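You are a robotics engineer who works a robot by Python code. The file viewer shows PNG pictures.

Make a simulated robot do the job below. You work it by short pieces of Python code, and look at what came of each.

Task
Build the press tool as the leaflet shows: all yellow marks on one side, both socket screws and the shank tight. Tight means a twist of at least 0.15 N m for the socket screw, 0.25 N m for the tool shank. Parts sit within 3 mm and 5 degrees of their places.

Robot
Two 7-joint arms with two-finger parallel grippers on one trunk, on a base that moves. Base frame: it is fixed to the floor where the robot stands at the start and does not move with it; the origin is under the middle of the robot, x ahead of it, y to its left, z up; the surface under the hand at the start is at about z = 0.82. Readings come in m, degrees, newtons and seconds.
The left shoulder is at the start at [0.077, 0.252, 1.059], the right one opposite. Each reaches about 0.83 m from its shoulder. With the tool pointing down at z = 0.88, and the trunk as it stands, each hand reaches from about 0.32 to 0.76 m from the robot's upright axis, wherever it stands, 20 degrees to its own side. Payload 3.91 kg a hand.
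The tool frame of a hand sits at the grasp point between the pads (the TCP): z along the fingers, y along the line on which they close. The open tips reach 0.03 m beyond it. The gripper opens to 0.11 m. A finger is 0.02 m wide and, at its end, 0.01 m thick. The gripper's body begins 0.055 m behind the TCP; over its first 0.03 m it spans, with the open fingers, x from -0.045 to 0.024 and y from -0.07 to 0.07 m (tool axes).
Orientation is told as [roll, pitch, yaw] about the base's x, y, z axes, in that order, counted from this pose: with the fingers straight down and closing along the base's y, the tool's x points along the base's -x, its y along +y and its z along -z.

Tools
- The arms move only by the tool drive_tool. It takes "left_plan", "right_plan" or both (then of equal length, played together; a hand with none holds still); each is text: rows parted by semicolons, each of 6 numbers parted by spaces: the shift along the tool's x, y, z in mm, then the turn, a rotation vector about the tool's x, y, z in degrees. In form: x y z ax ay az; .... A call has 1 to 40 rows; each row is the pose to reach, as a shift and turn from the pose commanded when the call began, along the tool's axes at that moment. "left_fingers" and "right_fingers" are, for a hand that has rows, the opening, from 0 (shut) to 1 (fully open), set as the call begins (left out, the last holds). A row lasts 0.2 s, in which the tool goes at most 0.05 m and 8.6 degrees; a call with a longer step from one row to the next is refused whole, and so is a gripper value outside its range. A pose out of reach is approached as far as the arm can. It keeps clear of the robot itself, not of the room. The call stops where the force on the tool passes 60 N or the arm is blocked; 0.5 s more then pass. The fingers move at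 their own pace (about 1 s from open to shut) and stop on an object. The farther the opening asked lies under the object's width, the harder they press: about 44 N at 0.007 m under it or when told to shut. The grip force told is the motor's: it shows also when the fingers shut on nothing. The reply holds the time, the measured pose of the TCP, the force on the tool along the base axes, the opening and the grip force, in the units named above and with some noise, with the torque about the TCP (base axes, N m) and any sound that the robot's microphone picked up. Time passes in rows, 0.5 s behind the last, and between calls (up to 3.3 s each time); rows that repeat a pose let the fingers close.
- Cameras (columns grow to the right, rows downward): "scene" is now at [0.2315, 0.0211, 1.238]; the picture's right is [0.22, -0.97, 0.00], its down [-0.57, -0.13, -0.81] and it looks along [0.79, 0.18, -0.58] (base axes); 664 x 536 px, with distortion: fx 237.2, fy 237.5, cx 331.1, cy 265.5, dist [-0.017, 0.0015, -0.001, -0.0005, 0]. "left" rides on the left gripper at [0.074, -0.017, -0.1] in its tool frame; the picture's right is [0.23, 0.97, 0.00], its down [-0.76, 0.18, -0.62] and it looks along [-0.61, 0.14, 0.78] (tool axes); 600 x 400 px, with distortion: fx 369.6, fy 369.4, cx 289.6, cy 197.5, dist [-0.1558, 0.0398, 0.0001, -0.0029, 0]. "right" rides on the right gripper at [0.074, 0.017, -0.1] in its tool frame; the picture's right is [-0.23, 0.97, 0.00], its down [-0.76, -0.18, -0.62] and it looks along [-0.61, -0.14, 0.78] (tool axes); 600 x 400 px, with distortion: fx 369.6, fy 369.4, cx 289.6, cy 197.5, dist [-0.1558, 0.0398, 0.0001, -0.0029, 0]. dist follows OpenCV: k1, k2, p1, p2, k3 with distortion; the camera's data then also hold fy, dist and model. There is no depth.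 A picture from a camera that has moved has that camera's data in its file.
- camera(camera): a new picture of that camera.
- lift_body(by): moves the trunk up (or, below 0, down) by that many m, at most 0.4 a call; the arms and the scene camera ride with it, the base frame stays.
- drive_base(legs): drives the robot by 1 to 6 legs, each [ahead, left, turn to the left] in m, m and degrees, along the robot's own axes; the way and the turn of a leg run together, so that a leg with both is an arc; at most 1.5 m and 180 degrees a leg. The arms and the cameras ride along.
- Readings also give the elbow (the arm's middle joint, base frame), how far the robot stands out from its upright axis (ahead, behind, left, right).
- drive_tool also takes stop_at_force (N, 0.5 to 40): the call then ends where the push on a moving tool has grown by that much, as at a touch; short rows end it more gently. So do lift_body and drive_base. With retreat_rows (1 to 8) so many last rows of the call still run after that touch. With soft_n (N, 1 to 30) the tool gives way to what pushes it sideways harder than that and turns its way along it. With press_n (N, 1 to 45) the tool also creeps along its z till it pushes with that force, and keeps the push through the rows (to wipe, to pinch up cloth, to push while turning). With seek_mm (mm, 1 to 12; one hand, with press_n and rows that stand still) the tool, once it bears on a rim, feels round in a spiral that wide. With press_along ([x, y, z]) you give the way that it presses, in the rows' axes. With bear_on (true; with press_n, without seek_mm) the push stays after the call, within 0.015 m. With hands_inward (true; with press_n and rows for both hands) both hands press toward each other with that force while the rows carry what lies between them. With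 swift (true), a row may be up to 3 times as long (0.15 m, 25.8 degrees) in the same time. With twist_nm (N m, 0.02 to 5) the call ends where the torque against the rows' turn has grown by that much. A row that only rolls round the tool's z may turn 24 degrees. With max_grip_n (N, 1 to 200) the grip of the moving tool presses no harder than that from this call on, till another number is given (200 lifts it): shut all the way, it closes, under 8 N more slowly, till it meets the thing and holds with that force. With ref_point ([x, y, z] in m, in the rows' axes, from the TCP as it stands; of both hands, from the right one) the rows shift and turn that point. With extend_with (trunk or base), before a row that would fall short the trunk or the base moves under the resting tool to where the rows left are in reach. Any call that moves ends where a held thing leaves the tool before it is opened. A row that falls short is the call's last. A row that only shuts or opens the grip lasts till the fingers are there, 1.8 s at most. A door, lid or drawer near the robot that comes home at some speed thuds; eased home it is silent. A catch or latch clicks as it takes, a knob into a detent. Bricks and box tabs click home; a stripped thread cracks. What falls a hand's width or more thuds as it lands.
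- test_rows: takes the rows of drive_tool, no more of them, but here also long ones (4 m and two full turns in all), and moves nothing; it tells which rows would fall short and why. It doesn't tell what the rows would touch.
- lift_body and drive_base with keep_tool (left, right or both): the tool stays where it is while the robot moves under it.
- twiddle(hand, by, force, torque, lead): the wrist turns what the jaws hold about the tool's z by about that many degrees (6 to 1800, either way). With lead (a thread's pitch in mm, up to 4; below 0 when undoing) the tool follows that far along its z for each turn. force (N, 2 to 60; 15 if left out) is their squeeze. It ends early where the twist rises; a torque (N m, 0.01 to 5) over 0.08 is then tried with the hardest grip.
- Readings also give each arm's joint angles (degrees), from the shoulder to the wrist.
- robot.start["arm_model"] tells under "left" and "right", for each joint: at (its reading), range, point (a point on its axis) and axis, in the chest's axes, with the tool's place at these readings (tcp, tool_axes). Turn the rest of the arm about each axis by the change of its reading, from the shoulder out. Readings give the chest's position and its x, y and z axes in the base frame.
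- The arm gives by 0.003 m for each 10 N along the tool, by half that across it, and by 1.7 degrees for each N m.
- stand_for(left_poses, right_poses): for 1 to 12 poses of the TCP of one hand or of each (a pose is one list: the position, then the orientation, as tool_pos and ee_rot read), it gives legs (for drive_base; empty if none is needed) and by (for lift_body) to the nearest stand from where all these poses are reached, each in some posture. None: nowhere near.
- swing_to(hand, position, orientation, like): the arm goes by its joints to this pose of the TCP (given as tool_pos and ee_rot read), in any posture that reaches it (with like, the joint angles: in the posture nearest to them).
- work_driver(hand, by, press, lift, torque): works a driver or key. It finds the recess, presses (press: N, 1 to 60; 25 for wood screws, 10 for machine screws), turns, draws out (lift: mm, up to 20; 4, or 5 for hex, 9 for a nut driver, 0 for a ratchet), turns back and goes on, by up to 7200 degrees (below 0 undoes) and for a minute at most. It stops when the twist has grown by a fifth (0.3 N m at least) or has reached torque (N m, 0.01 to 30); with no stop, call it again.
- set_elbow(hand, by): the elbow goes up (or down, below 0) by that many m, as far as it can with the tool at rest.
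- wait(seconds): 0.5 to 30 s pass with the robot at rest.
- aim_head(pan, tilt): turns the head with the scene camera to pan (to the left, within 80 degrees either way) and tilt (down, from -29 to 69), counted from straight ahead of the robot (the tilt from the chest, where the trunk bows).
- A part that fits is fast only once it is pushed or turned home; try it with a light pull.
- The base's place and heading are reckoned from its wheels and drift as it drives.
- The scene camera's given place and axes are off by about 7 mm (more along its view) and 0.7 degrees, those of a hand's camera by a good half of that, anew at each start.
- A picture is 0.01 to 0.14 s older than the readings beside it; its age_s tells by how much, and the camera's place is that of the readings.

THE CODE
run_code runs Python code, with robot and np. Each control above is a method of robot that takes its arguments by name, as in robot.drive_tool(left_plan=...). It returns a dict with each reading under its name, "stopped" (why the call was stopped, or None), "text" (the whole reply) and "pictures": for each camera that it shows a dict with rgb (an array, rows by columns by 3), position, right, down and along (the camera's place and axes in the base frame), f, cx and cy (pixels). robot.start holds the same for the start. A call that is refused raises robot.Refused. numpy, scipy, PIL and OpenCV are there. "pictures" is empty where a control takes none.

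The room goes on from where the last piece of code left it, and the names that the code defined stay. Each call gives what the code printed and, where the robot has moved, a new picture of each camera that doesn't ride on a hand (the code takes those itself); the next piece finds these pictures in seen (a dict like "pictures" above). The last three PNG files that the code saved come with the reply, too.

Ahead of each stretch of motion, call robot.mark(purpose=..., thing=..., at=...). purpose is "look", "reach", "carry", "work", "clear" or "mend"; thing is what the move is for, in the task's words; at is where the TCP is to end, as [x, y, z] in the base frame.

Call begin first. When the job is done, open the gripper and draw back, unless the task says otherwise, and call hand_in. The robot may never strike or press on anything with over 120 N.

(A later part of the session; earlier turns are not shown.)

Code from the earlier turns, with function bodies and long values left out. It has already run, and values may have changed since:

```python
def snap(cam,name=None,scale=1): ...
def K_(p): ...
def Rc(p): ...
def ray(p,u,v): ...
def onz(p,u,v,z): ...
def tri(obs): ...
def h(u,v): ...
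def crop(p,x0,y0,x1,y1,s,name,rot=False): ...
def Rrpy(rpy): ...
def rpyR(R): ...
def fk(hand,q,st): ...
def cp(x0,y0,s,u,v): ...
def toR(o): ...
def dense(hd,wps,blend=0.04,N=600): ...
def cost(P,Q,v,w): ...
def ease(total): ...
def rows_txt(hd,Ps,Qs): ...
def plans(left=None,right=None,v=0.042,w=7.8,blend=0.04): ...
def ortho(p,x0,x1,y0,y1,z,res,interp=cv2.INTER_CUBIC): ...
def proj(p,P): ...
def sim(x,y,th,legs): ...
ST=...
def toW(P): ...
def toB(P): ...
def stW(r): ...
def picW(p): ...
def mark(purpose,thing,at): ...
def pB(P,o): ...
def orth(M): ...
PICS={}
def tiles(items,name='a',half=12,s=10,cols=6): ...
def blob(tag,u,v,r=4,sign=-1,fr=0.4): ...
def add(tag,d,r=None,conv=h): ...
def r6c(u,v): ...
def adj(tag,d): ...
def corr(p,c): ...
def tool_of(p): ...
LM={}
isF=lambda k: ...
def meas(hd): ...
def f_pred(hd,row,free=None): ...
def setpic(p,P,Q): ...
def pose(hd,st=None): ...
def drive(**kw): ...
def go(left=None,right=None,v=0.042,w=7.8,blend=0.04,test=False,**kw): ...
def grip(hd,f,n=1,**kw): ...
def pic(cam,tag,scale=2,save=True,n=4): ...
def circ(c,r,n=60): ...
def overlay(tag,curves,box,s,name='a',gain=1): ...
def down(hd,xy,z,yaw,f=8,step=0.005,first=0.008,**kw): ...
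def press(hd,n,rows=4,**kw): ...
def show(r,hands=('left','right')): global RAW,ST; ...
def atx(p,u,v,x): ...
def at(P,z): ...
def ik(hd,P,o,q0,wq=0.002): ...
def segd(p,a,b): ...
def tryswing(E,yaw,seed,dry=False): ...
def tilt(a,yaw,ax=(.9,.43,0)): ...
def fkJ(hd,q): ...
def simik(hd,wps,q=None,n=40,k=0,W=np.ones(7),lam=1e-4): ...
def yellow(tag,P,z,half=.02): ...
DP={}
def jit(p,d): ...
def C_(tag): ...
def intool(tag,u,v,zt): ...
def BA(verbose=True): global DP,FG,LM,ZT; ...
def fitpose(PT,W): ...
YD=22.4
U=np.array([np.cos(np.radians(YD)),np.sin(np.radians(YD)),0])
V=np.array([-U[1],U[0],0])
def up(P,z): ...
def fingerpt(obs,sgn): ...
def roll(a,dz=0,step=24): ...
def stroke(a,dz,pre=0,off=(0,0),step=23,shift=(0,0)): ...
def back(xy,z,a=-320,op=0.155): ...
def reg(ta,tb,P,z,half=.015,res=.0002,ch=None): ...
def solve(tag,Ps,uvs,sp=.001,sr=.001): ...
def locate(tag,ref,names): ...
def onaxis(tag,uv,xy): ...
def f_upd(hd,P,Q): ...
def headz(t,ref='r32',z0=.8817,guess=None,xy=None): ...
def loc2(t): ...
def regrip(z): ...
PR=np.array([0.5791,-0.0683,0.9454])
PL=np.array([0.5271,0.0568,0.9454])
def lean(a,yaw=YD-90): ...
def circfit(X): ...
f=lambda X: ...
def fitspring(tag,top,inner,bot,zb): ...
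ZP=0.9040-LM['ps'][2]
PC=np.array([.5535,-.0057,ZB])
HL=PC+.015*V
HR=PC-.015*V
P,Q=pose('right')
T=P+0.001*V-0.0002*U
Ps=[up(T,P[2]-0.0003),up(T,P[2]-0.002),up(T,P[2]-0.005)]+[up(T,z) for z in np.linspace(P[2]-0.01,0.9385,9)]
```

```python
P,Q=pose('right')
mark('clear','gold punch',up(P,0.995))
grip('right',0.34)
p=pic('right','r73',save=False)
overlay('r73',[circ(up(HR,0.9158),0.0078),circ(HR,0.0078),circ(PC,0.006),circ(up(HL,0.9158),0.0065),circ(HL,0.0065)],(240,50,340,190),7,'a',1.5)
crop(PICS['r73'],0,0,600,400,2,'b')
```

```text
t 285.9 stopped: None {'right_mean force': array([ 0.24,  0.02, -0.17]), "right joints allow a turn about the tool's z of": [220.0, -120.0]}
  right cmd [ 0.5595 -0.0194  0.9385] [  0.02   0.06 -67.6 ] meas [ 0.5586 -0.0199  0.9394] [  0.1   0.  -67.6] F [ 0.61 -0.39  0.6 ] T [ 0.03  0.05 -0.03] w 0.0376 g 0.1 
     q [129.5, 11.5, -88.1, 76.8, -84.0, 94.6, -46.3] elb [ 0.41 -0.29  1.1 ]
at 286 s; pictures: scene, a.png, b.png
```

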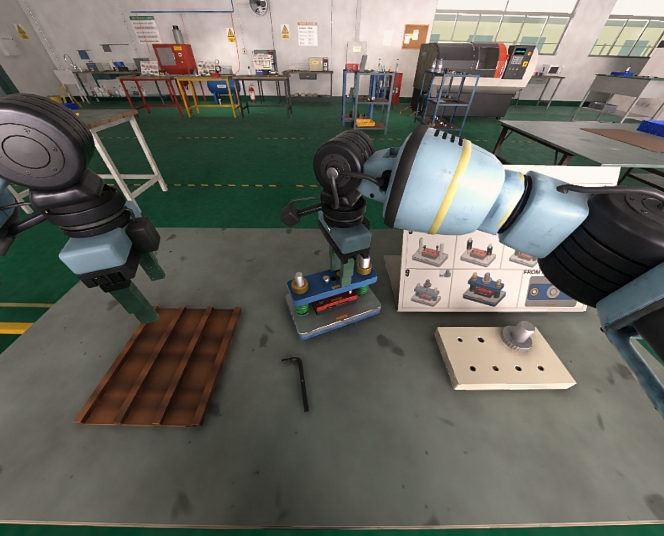

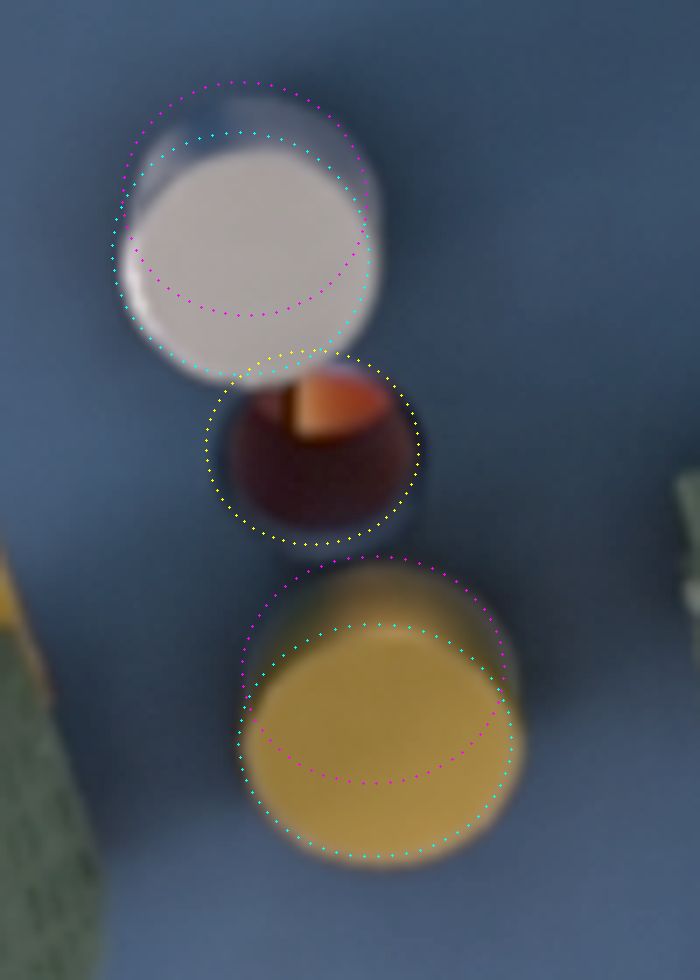

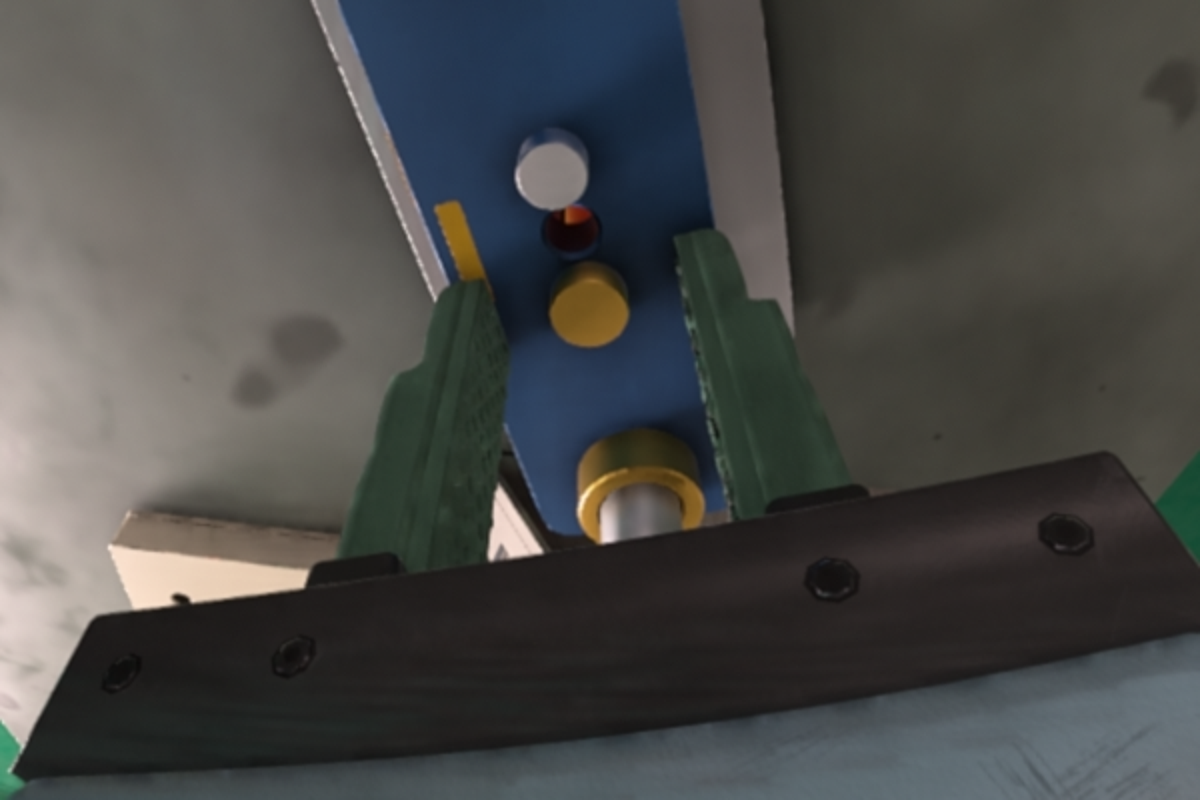

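```python
P,Q=pose('right');S=np.array([0.4612,-0.3511,0.8875])
wp=[(up(P,0.995),YD-90),(np.array([0.475,-0.15,0.995]),YD-90),(up(S,0.965),YD-90),(up(S,0.925),YD-90)]
go(right=wp,test=True,blend=0.025)
mark('reach','tool shank',up(S,0.888))
go(right=wp,blend=0.025)
p=pic('right','r74')
overlay('r74',[circ(S,0.011),circ(up(S,0.854),0.024),circ(up(S,0.842),0.024),circ(up(S,0.854),0.011)],(210,40,380,200),6,'a',1.2)
```

```text
[13] every row is in reach
t 288.9 stopped: None {"right joints allow a turn about the tool's z of": [230.0, -100.0]}
  right cmd [ 0.4613 -0.3509  0.9235] [  0.04   0.05 -67.58] meas [ 0.4614 -0.3509  0.9232] [  0.1   0.2 -67.5] F [ 0.1 -0.2  0.9] T [-0.05 -0.01  0.02] w 0.0376 g 0.0 
     q [125.7, 68.6, -84.0, 114.2, -85.2, 97.6, -66.1] elb [ 0.23 -0.55  1.07]
at 289 s; pictures: scene, r74.png, a.png
```

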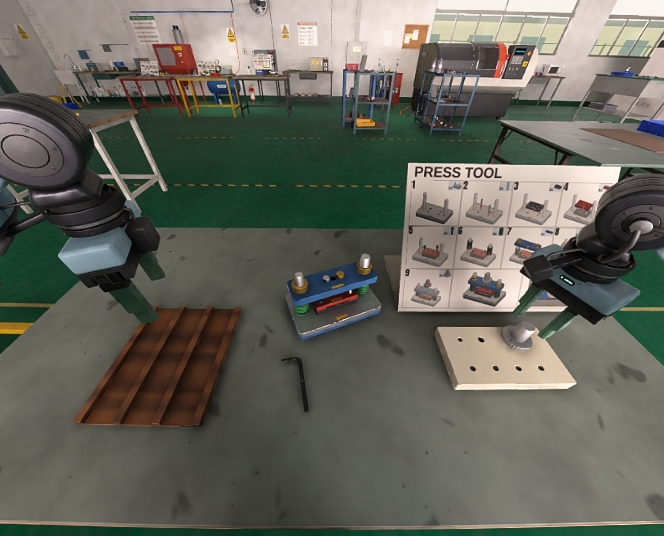

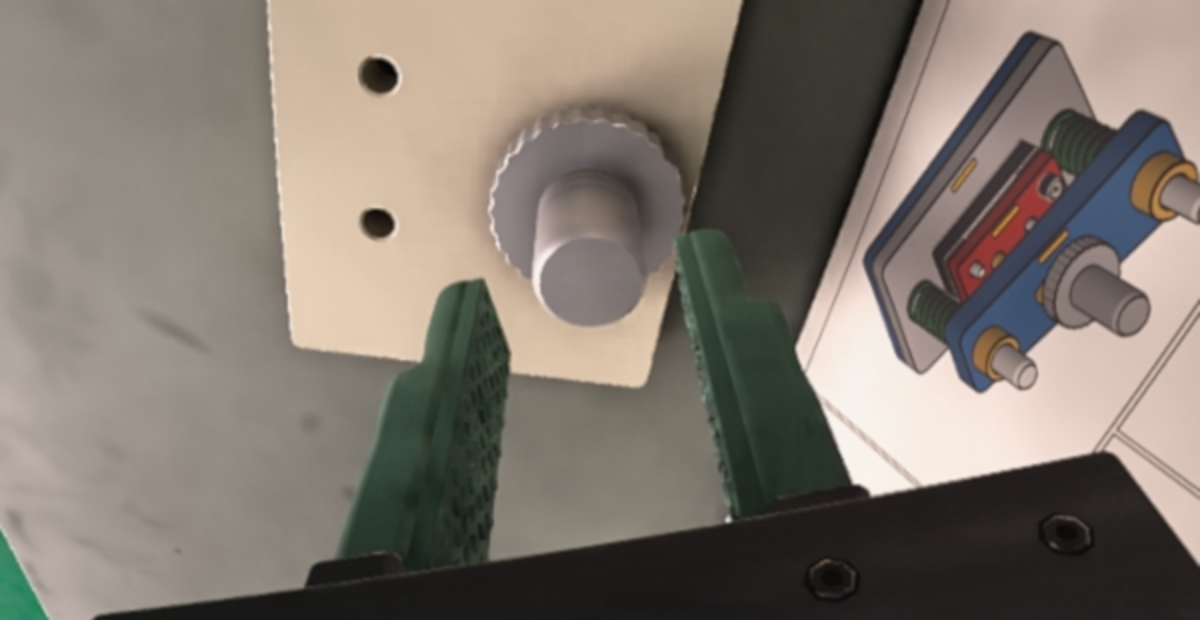

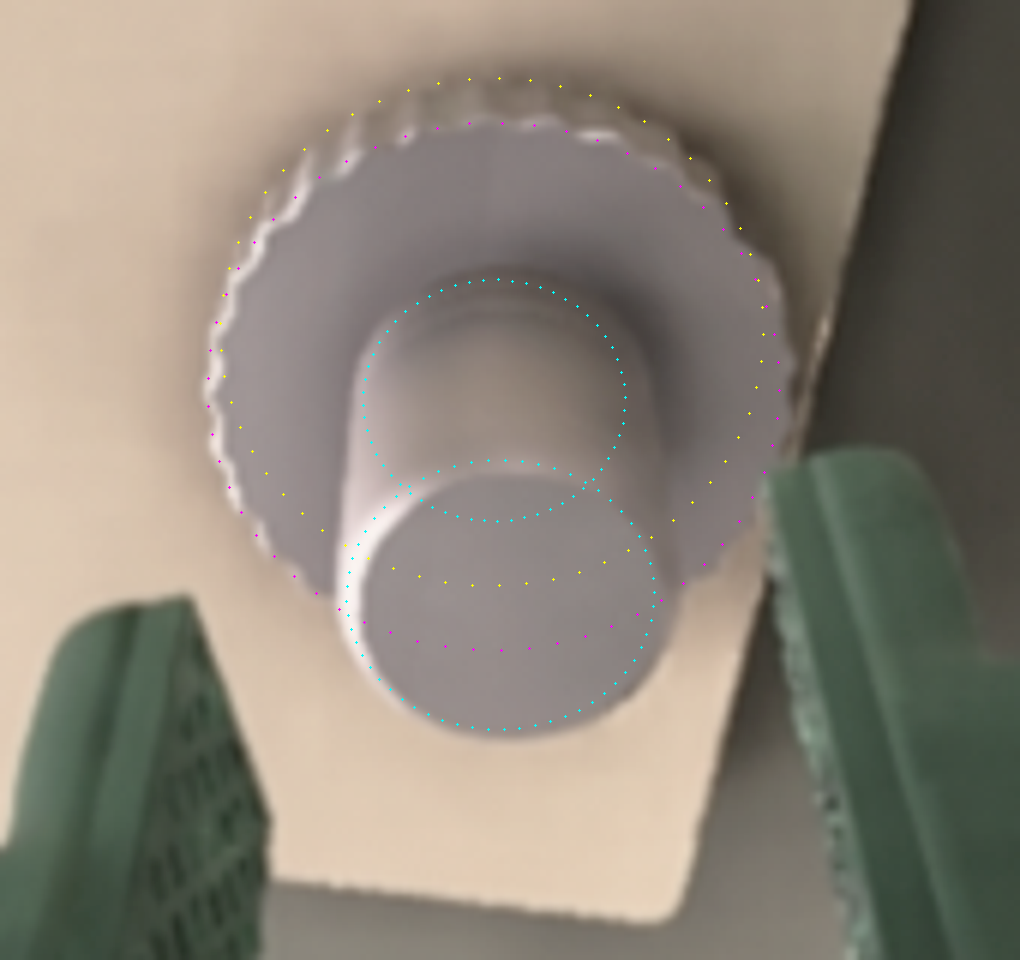

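```python
c=C_('r74');S2=onz(c,*cp(210,40,6,509,604),0.8875);print(S2)
for t,box,s,n in (('r74',(210,40,380,200),6,'a'),('r68',(240,150,340,275),8,'b')):
    overlay(t,[circ(S2,0.0108),circ(up(S2,0.886),0.0125),circ(up(S2,0.854),0.0245),circ(up(S2,0.854),0.0125),circ(up(S2,0.842),0.0245)],box,s,n,1.2)
```

```text
[ 0.4619 -0.3514  0.8875]
at 289 s; pictures: a.png, b.png
```

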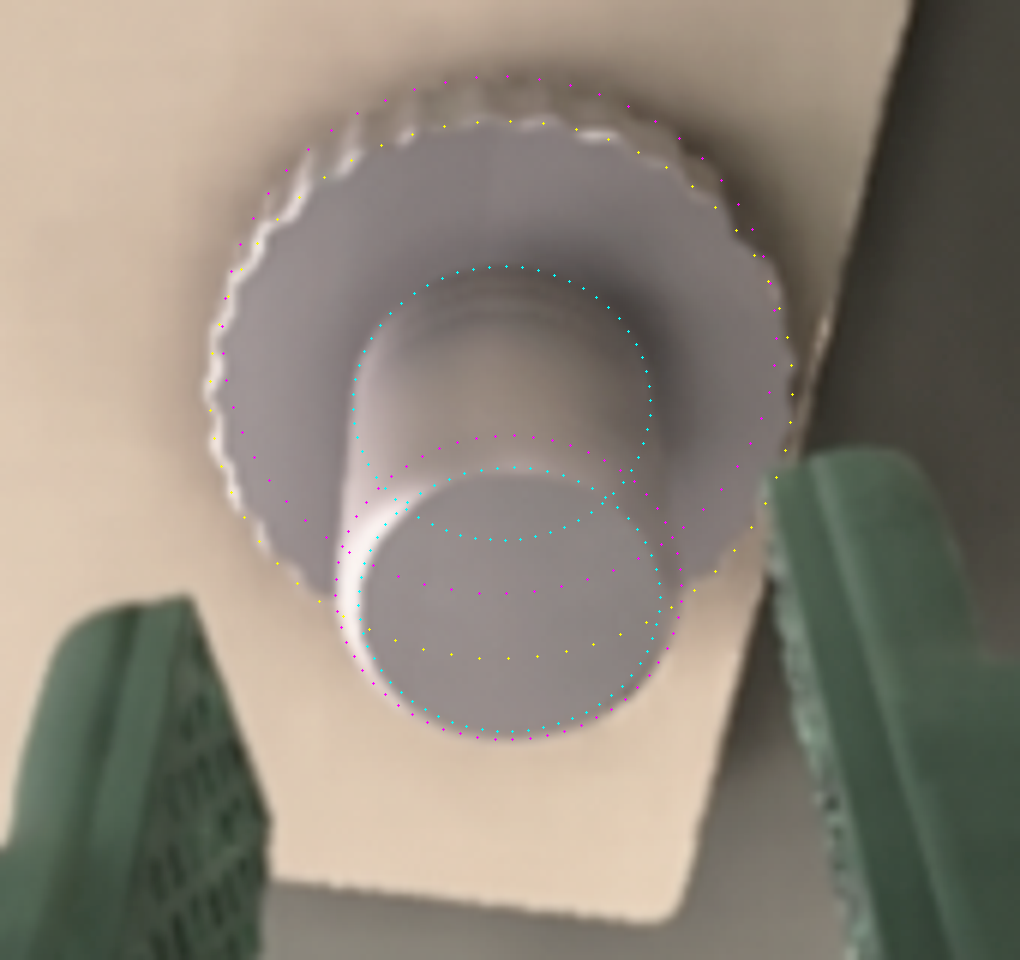

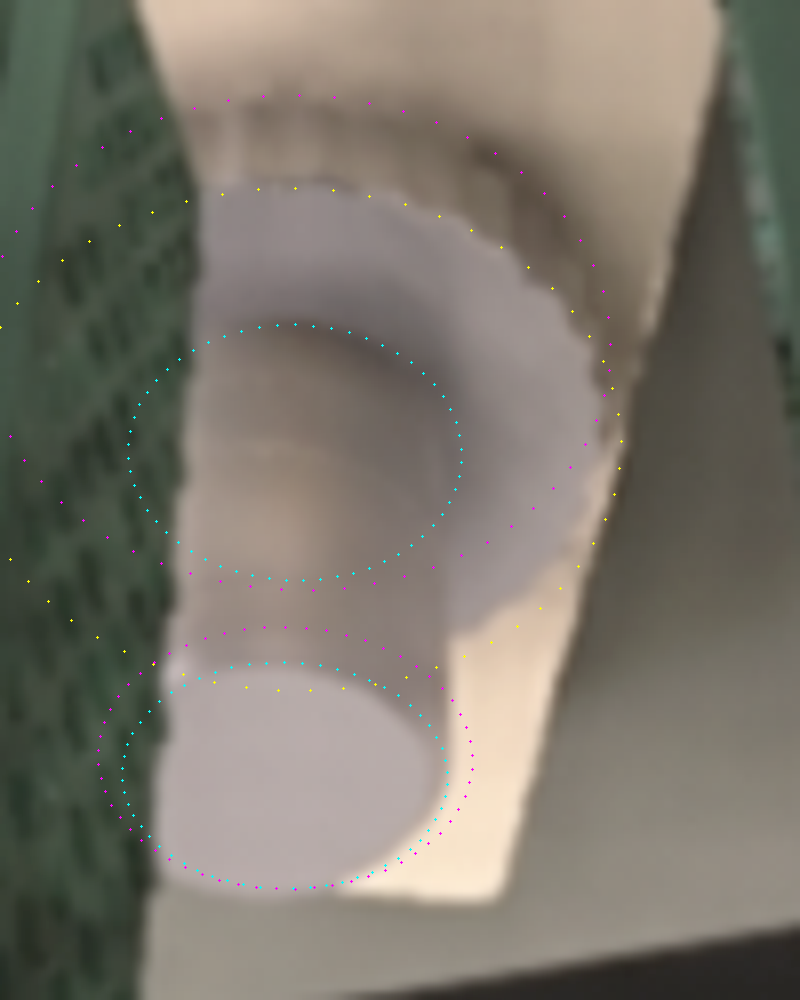

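```python
G=S2+0.0003*U+0.0002*V
go(right=[(up(G,0.888),YD-90)],v=0.018)
grip('right',0)
if ST['right_finger_force']<35: grip('right',0)
p=pic('right','r75')
P,Q=pose('right');tl=lambda x,y,z:P+Q@np.array([x,y,z])
overlay('r75',[circ(tl(0,-.0003,-0.0005),0.0108),circ(tl(0,-.0003,0.034),0.0125),circ(tl(0,-.0003,0.034),0.0245),circ(tl(0,-.0003,0.046),0.0245)],(210,60,380,230),6,'a',1.4)
```

```text
t 290.1 stopped: None {"right joints allow a turn about the tool's z of": [230.0, -100.0]}
  right cmd [ 0.4613 -0.3513  0.8883] [  0.01   0.01 -67.63] meas [ 0.4603 -0.3516  0.8882] [  0.    0.1 -67.7] F [0.17 1.4  0.2 ] T [-0.01 -0.03  0.  ] w 0.0376 g 0.0 
     q [123.1, 69.0, -87.5, 114.7, -88.5, 92.7, -66.3] elb [ 0.23 -0.55  1.06]
t 290.6 stopped: None {'right_mean force': array([-0.27,  0.01, -0.07]), "right joints allow a turn about the tool's z of": [230.0, -100.0]}
  right cmd [ 0.4614 -0.3514  0.8888] [  0.02   0.02 -67.62] meas [ 0.4614 -0.3515  0.8894] [  0.1   0.1 -67.6] F [-1.01  0.58 -0.6 ] T [0.   0.   0.01] w 0.0242 g 44.0 
     q [123.1, 69.1, -87.4, 114.8, -88.4, 92.8, -66.3] elb [ 0.23 -0.55  1.06]
at 291 s; pictures: scene, r75.png, a.png
```

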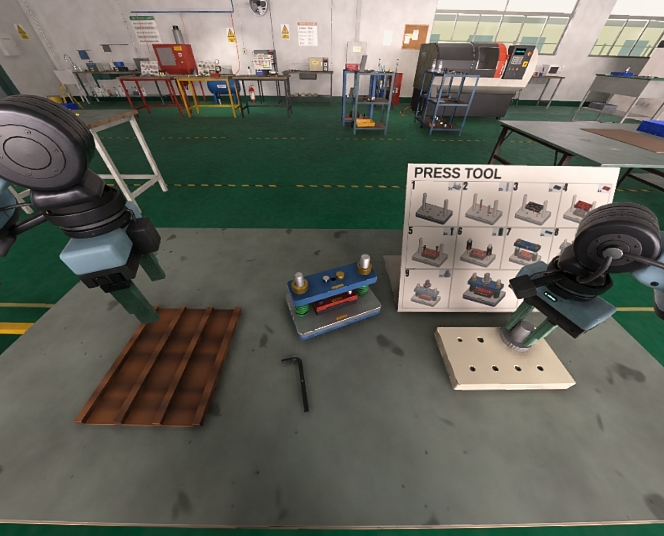

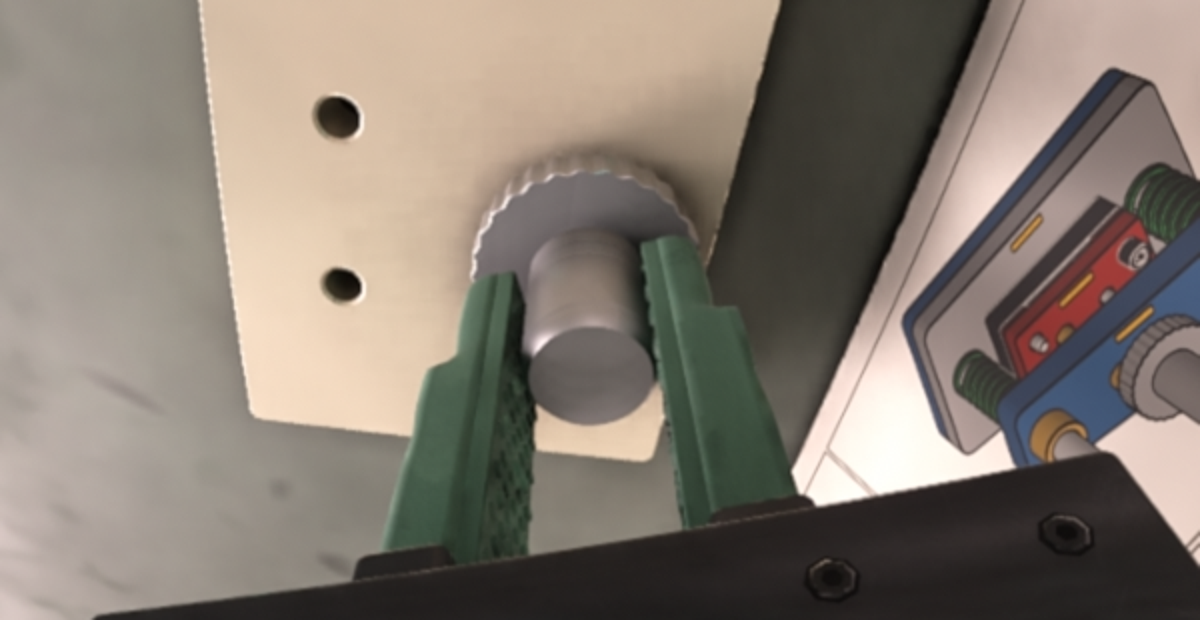

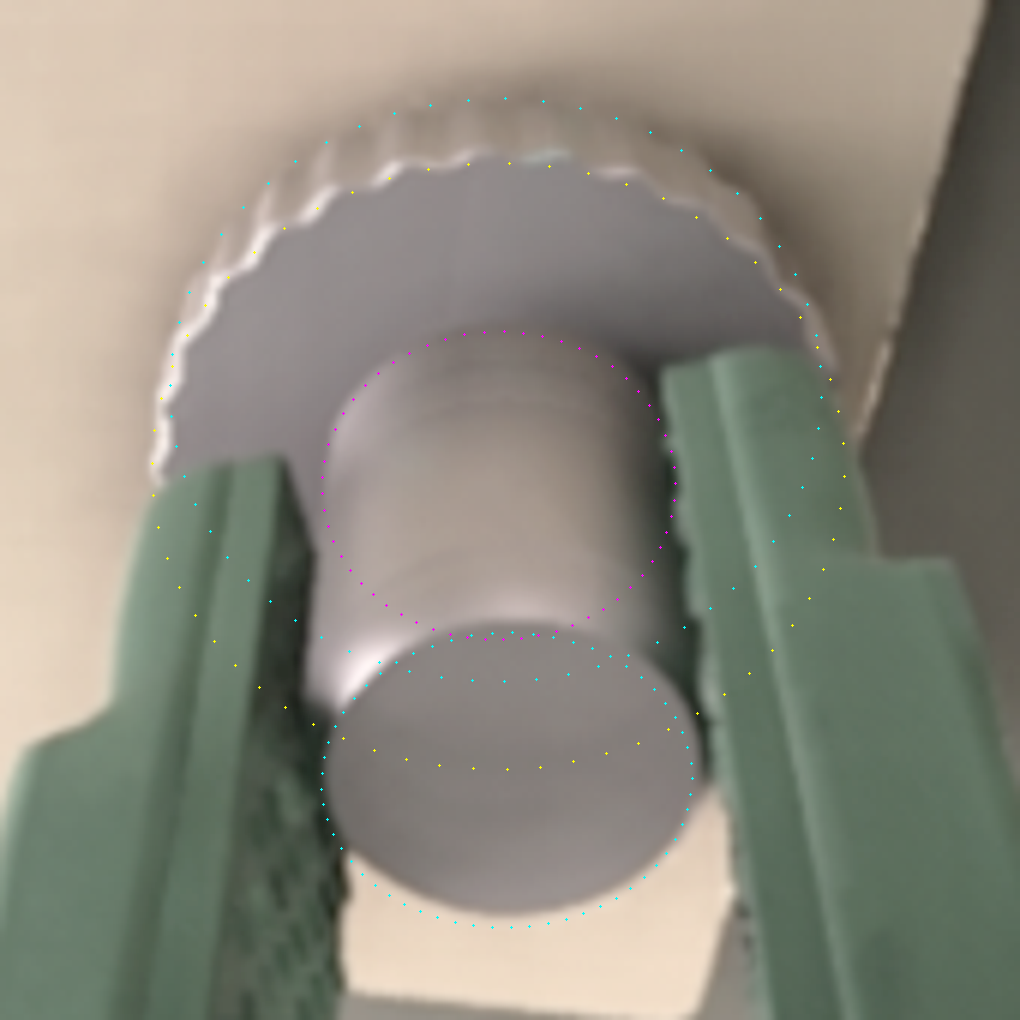

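```python
for t,hole in (('r70',cp(200,10,6,501,357)),('r71',cp(240,20,8,354,410)),('r73',cp(240,50,7,322,462))):
    c=C_(t);X=onz(c,*hole,0.9078);print(t,'hole',(X-PC)@U*1e3,(X-PC)@V*1e3, proj(c,PC-0.021*U))
```

```text
r70 hole -0.4066553458511084 -0.5912269224708862 [[245.3752  76.9994]]
r71 hole -0.04740081706337658 -0.32399202787897297 [[243.865   79.7125]]
r73 hole 0.3471022688204062 -0.8984866152294048 [[233.6007 125.1614]]
at 291 s; pictures: none, as the robot has not moved
```

```python
offs=[]
for t,hole in (('r70',cp(200,10,6,501,357)),('r71',cp(240,20,8,354,410))):
    c=C_(t);X=onz(c,*hole,0.9078);Y=onz(c,*yellow(t,PC-0.021*U,0.9078,0.016),0.9078);offs.append(Y-X);print(t,(Y-X)@U*1e3,(Y-X)@V*1e3)
LM['uY']=PC+np.mean(offs,0)
P,Q=pose('right');T=PC.copy();YS=YD+5
wp=[(up(P,0.945),YD-90),(np.array([0.47,-0.16,1.015]),YD-45),(up(T-0.06*U,1.015),YS-10),(up(T,1.008),YS),(up(T,0.990),YS)]
go(right=wp,test=True,blend=0.02,v=0.036)
```

```text
r70 -22.749344639728726 -0.3818992602051325
r71 -22.776437132765974 -0.29602129225954127
[17] every row is in reach
at 291 s; pictures: scene
```

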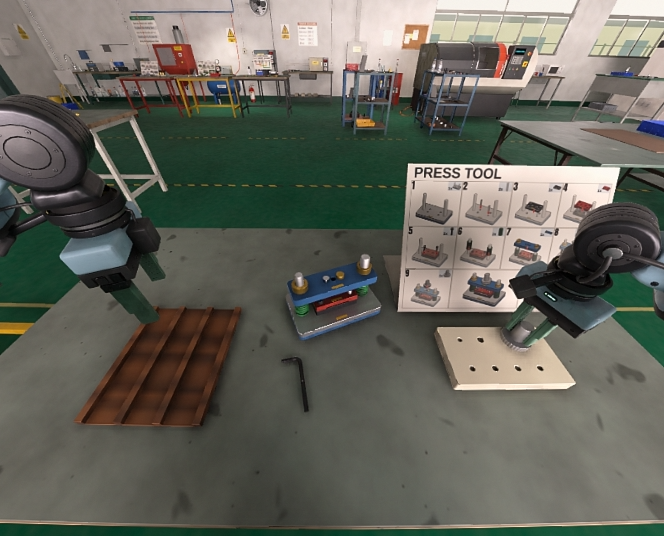

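```python
mark('carry','tool shank',up(T,0.972))
go(right=wp,blend=0.02,v=0.036)
p=pic('right','r76');pl=pic('left','l76')
P,Q=pose('right');tl=lambda x,y,z:P+Q@np.array([x,y,z])
overlay('r76',[circ(tl(0,-.0003,0.0012),0.0108),circ(tl(0,-.0003,0.035),0.0245),circ(up(PL,0.9454),0.008),circ(up(PR,0.9454),0.008),circ(LM['uY'],0.0025)],(60,10,530,230),3,'a',1.4)
```

```text
t 294.4 stopped: None {"right joints allow a turn about the tool's z of": [320.0, -30.0]}
  right cmd [ 0.5541 -0.0053  0.989 ] [-0.05  0.1  27.32] meas [ 0.5552 -0.0048  0.988 ] [-0.1  0.3 27.2] F [ 0.09  0.4  -3.1 ] T [ 0.02 -0.02 -0.01] w 0.0242 g 44.4 
     q [132.6, 8.2, -84.0, 73.0, -82.4, 100.2, -140.8] elb [ 0.41 -0.27  1.12]
at 294 s; pictures: scene, r76.png, l76.png, a.png
```

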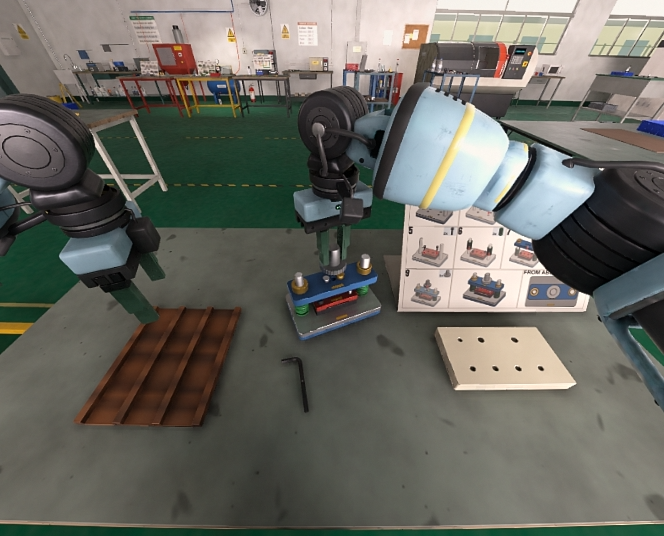

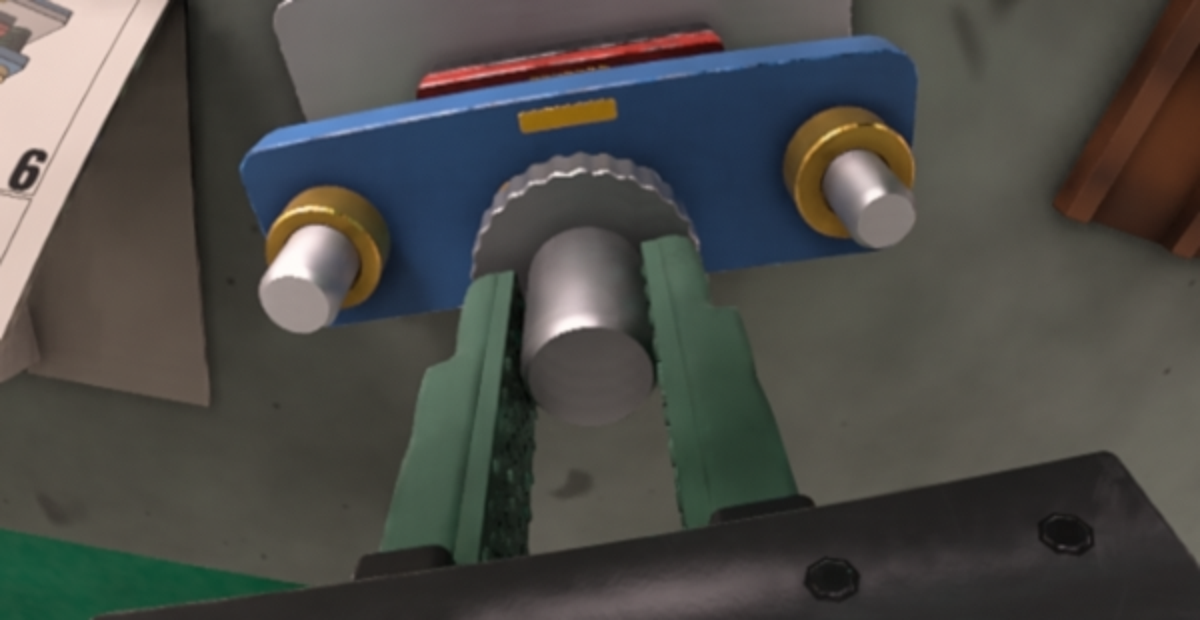

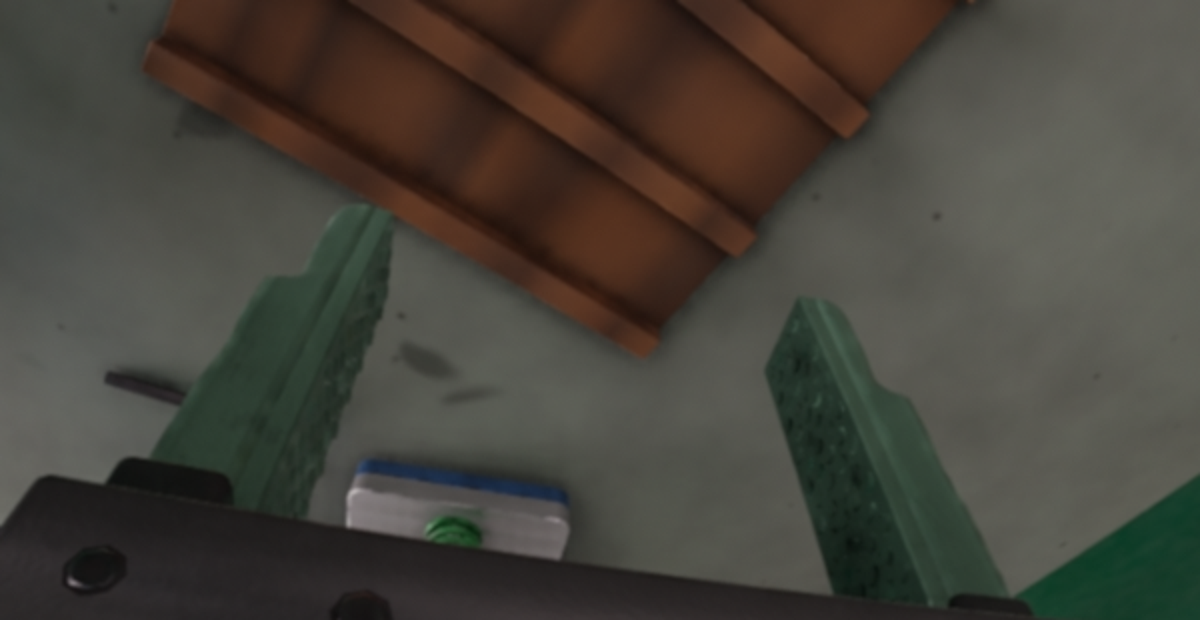

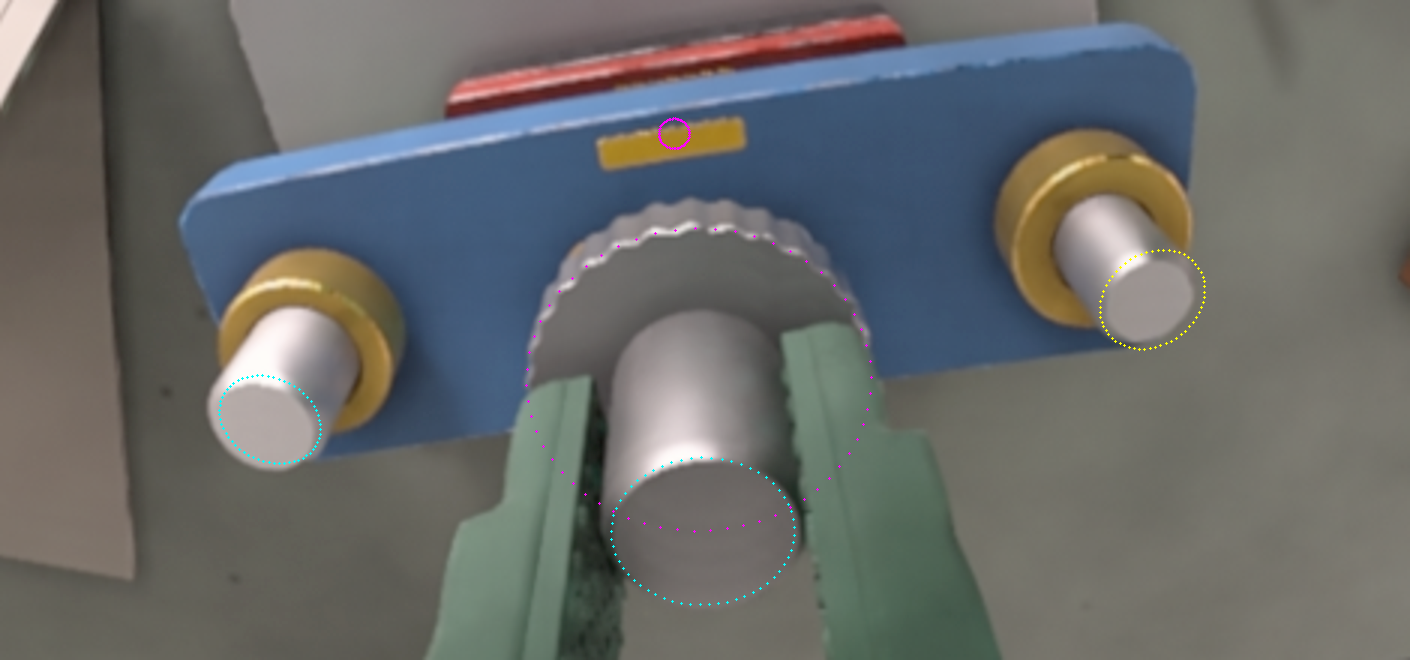

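```python
c=C_('r76');y=yellow('r76',LM['uY'],0.9078,0.016)
for nm,uv,X in (('Y',y,LM['uY']),('PR',cp(60,10,3,268,423),up(PR,0.9454)),('PL',cp(60,10,3,1149,301),up(PL,0.9454))):
    d=onz(c,*uv,X[2])-X;print(nm,np.round(uv,1),round(d@U*1e3,2),round(d@V*1e3,2))
print(solve('r76',np.array([LM['uY'],up(PR,0.9454),up(PL,0.9454)]),[y,cp(60,10,3,268,423),cp(60,10,3,1149,301)]),DP['r76']*1e3)
cs=[circ(up(X,z),r) for X in (PL,PR) for z,r in ((0.9454,0.007),(0.9078,0.015),(0.9218,0.015))]+[circ(LM['uY'],0.0025)]
overlay('r76',cs,(120,80,210,175),8,'a',1.3);overlay('r76',cs,(380,40,470,135),8,'b',1.3)
print('hole in tool',intool('r76',*proj(C_('r76'),PC)[0],0.9885-0.9078)*1e3)
s=pic('scene','s76',save=False);crop(s,280,220,400,345,8,'c')
```

```text
Y [283.2  57.3] 1.53 -0.76
PR [149.  150.7] 0.4 -0.42
PL [442.7 110. ] 0.06 -0.5
2.2162824244324213 [-0.588   0.2664  0.1358  0.1927  0.5125 -0.6839]
hole in tool [ 0.4724 -0.4887 80.7   ]
at 294 s; pictures: a.png, b.png, c.png
```

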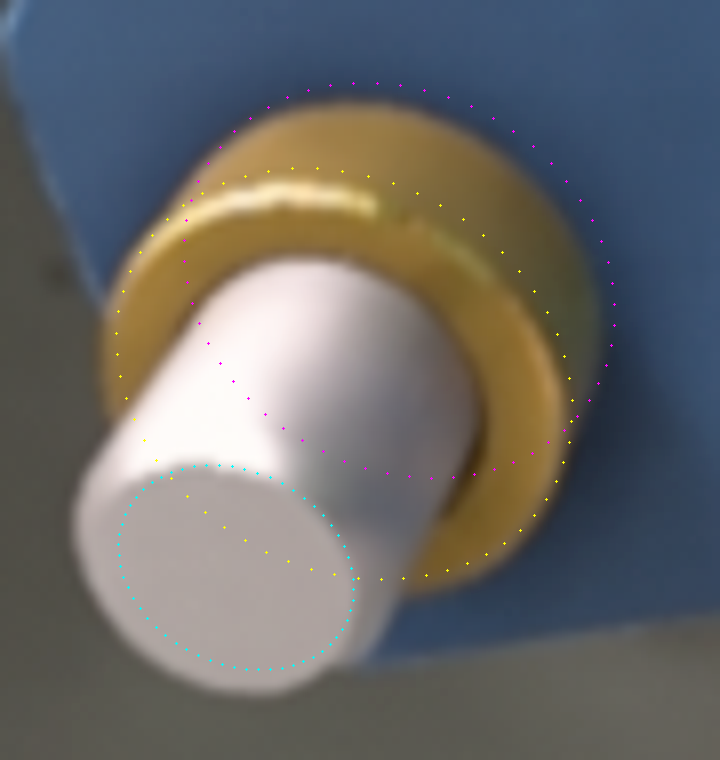

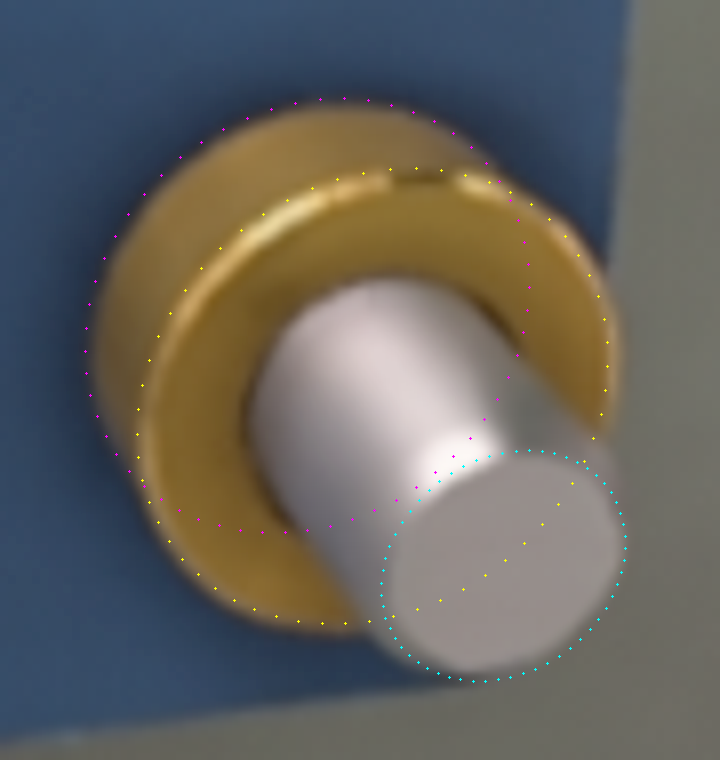

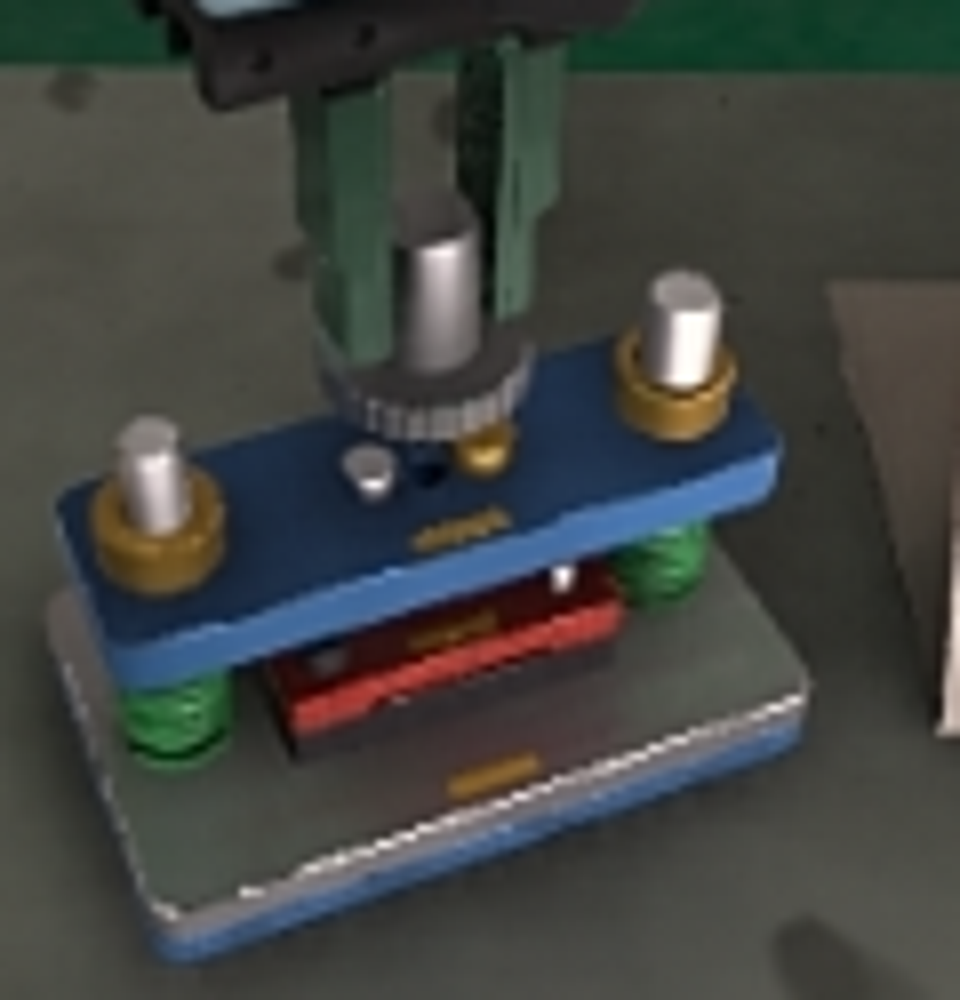

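```python
P,Q=pose('right');T=P+0.0002*U-0.0005*V
down('right',T,0.962,YS,f=5,step=0.004)
p=pic('right','r77')
P,Q=pose('right');tl=lambda x,y,z:P+Q@np.array([x,y,z])
overlay('r77',[circ(tl(0,-.0003,0.0012),0.0108),circ(tl(0,-.0003,0.035),0.0245),circ(up(PL,0.9454),0.007),circ(up(PR,0.9454),0.008),circ(LM['uY'],0.0025)],(60,10,530,230),3,'a',1.4)
s=pic('scene','s77',save=False);crop(s,280,220,400,345,8,'c')
```

```text
t 296.3 stopped: stopped in row 7 (right hand): the force on the tool changed by as much as was asked; the commanded pose now lies on the row's line, as far along as the tool got {"right joints allow a turn about the tool's z of": [340.0, -30.0]}
  right cmd [ 0.5541 -0.0053  0.9686] [-0.03  0.02 27.27] meas [ 0.5542 -0.0047  0.9688] [-0.1  0.  27. ] F [-1.13  1.07 -3.2 ] T [ 0.04 -0.11 -0.01] w 0.0242 g 44.0 
     q [130.8, 9.0, -84.8, 74.7, -83.7, 98.5, -140.1] elb [ 0.41 -0.27  1.11]
at 296 s; pictures: scene, r77.png, a.png, c.png
```

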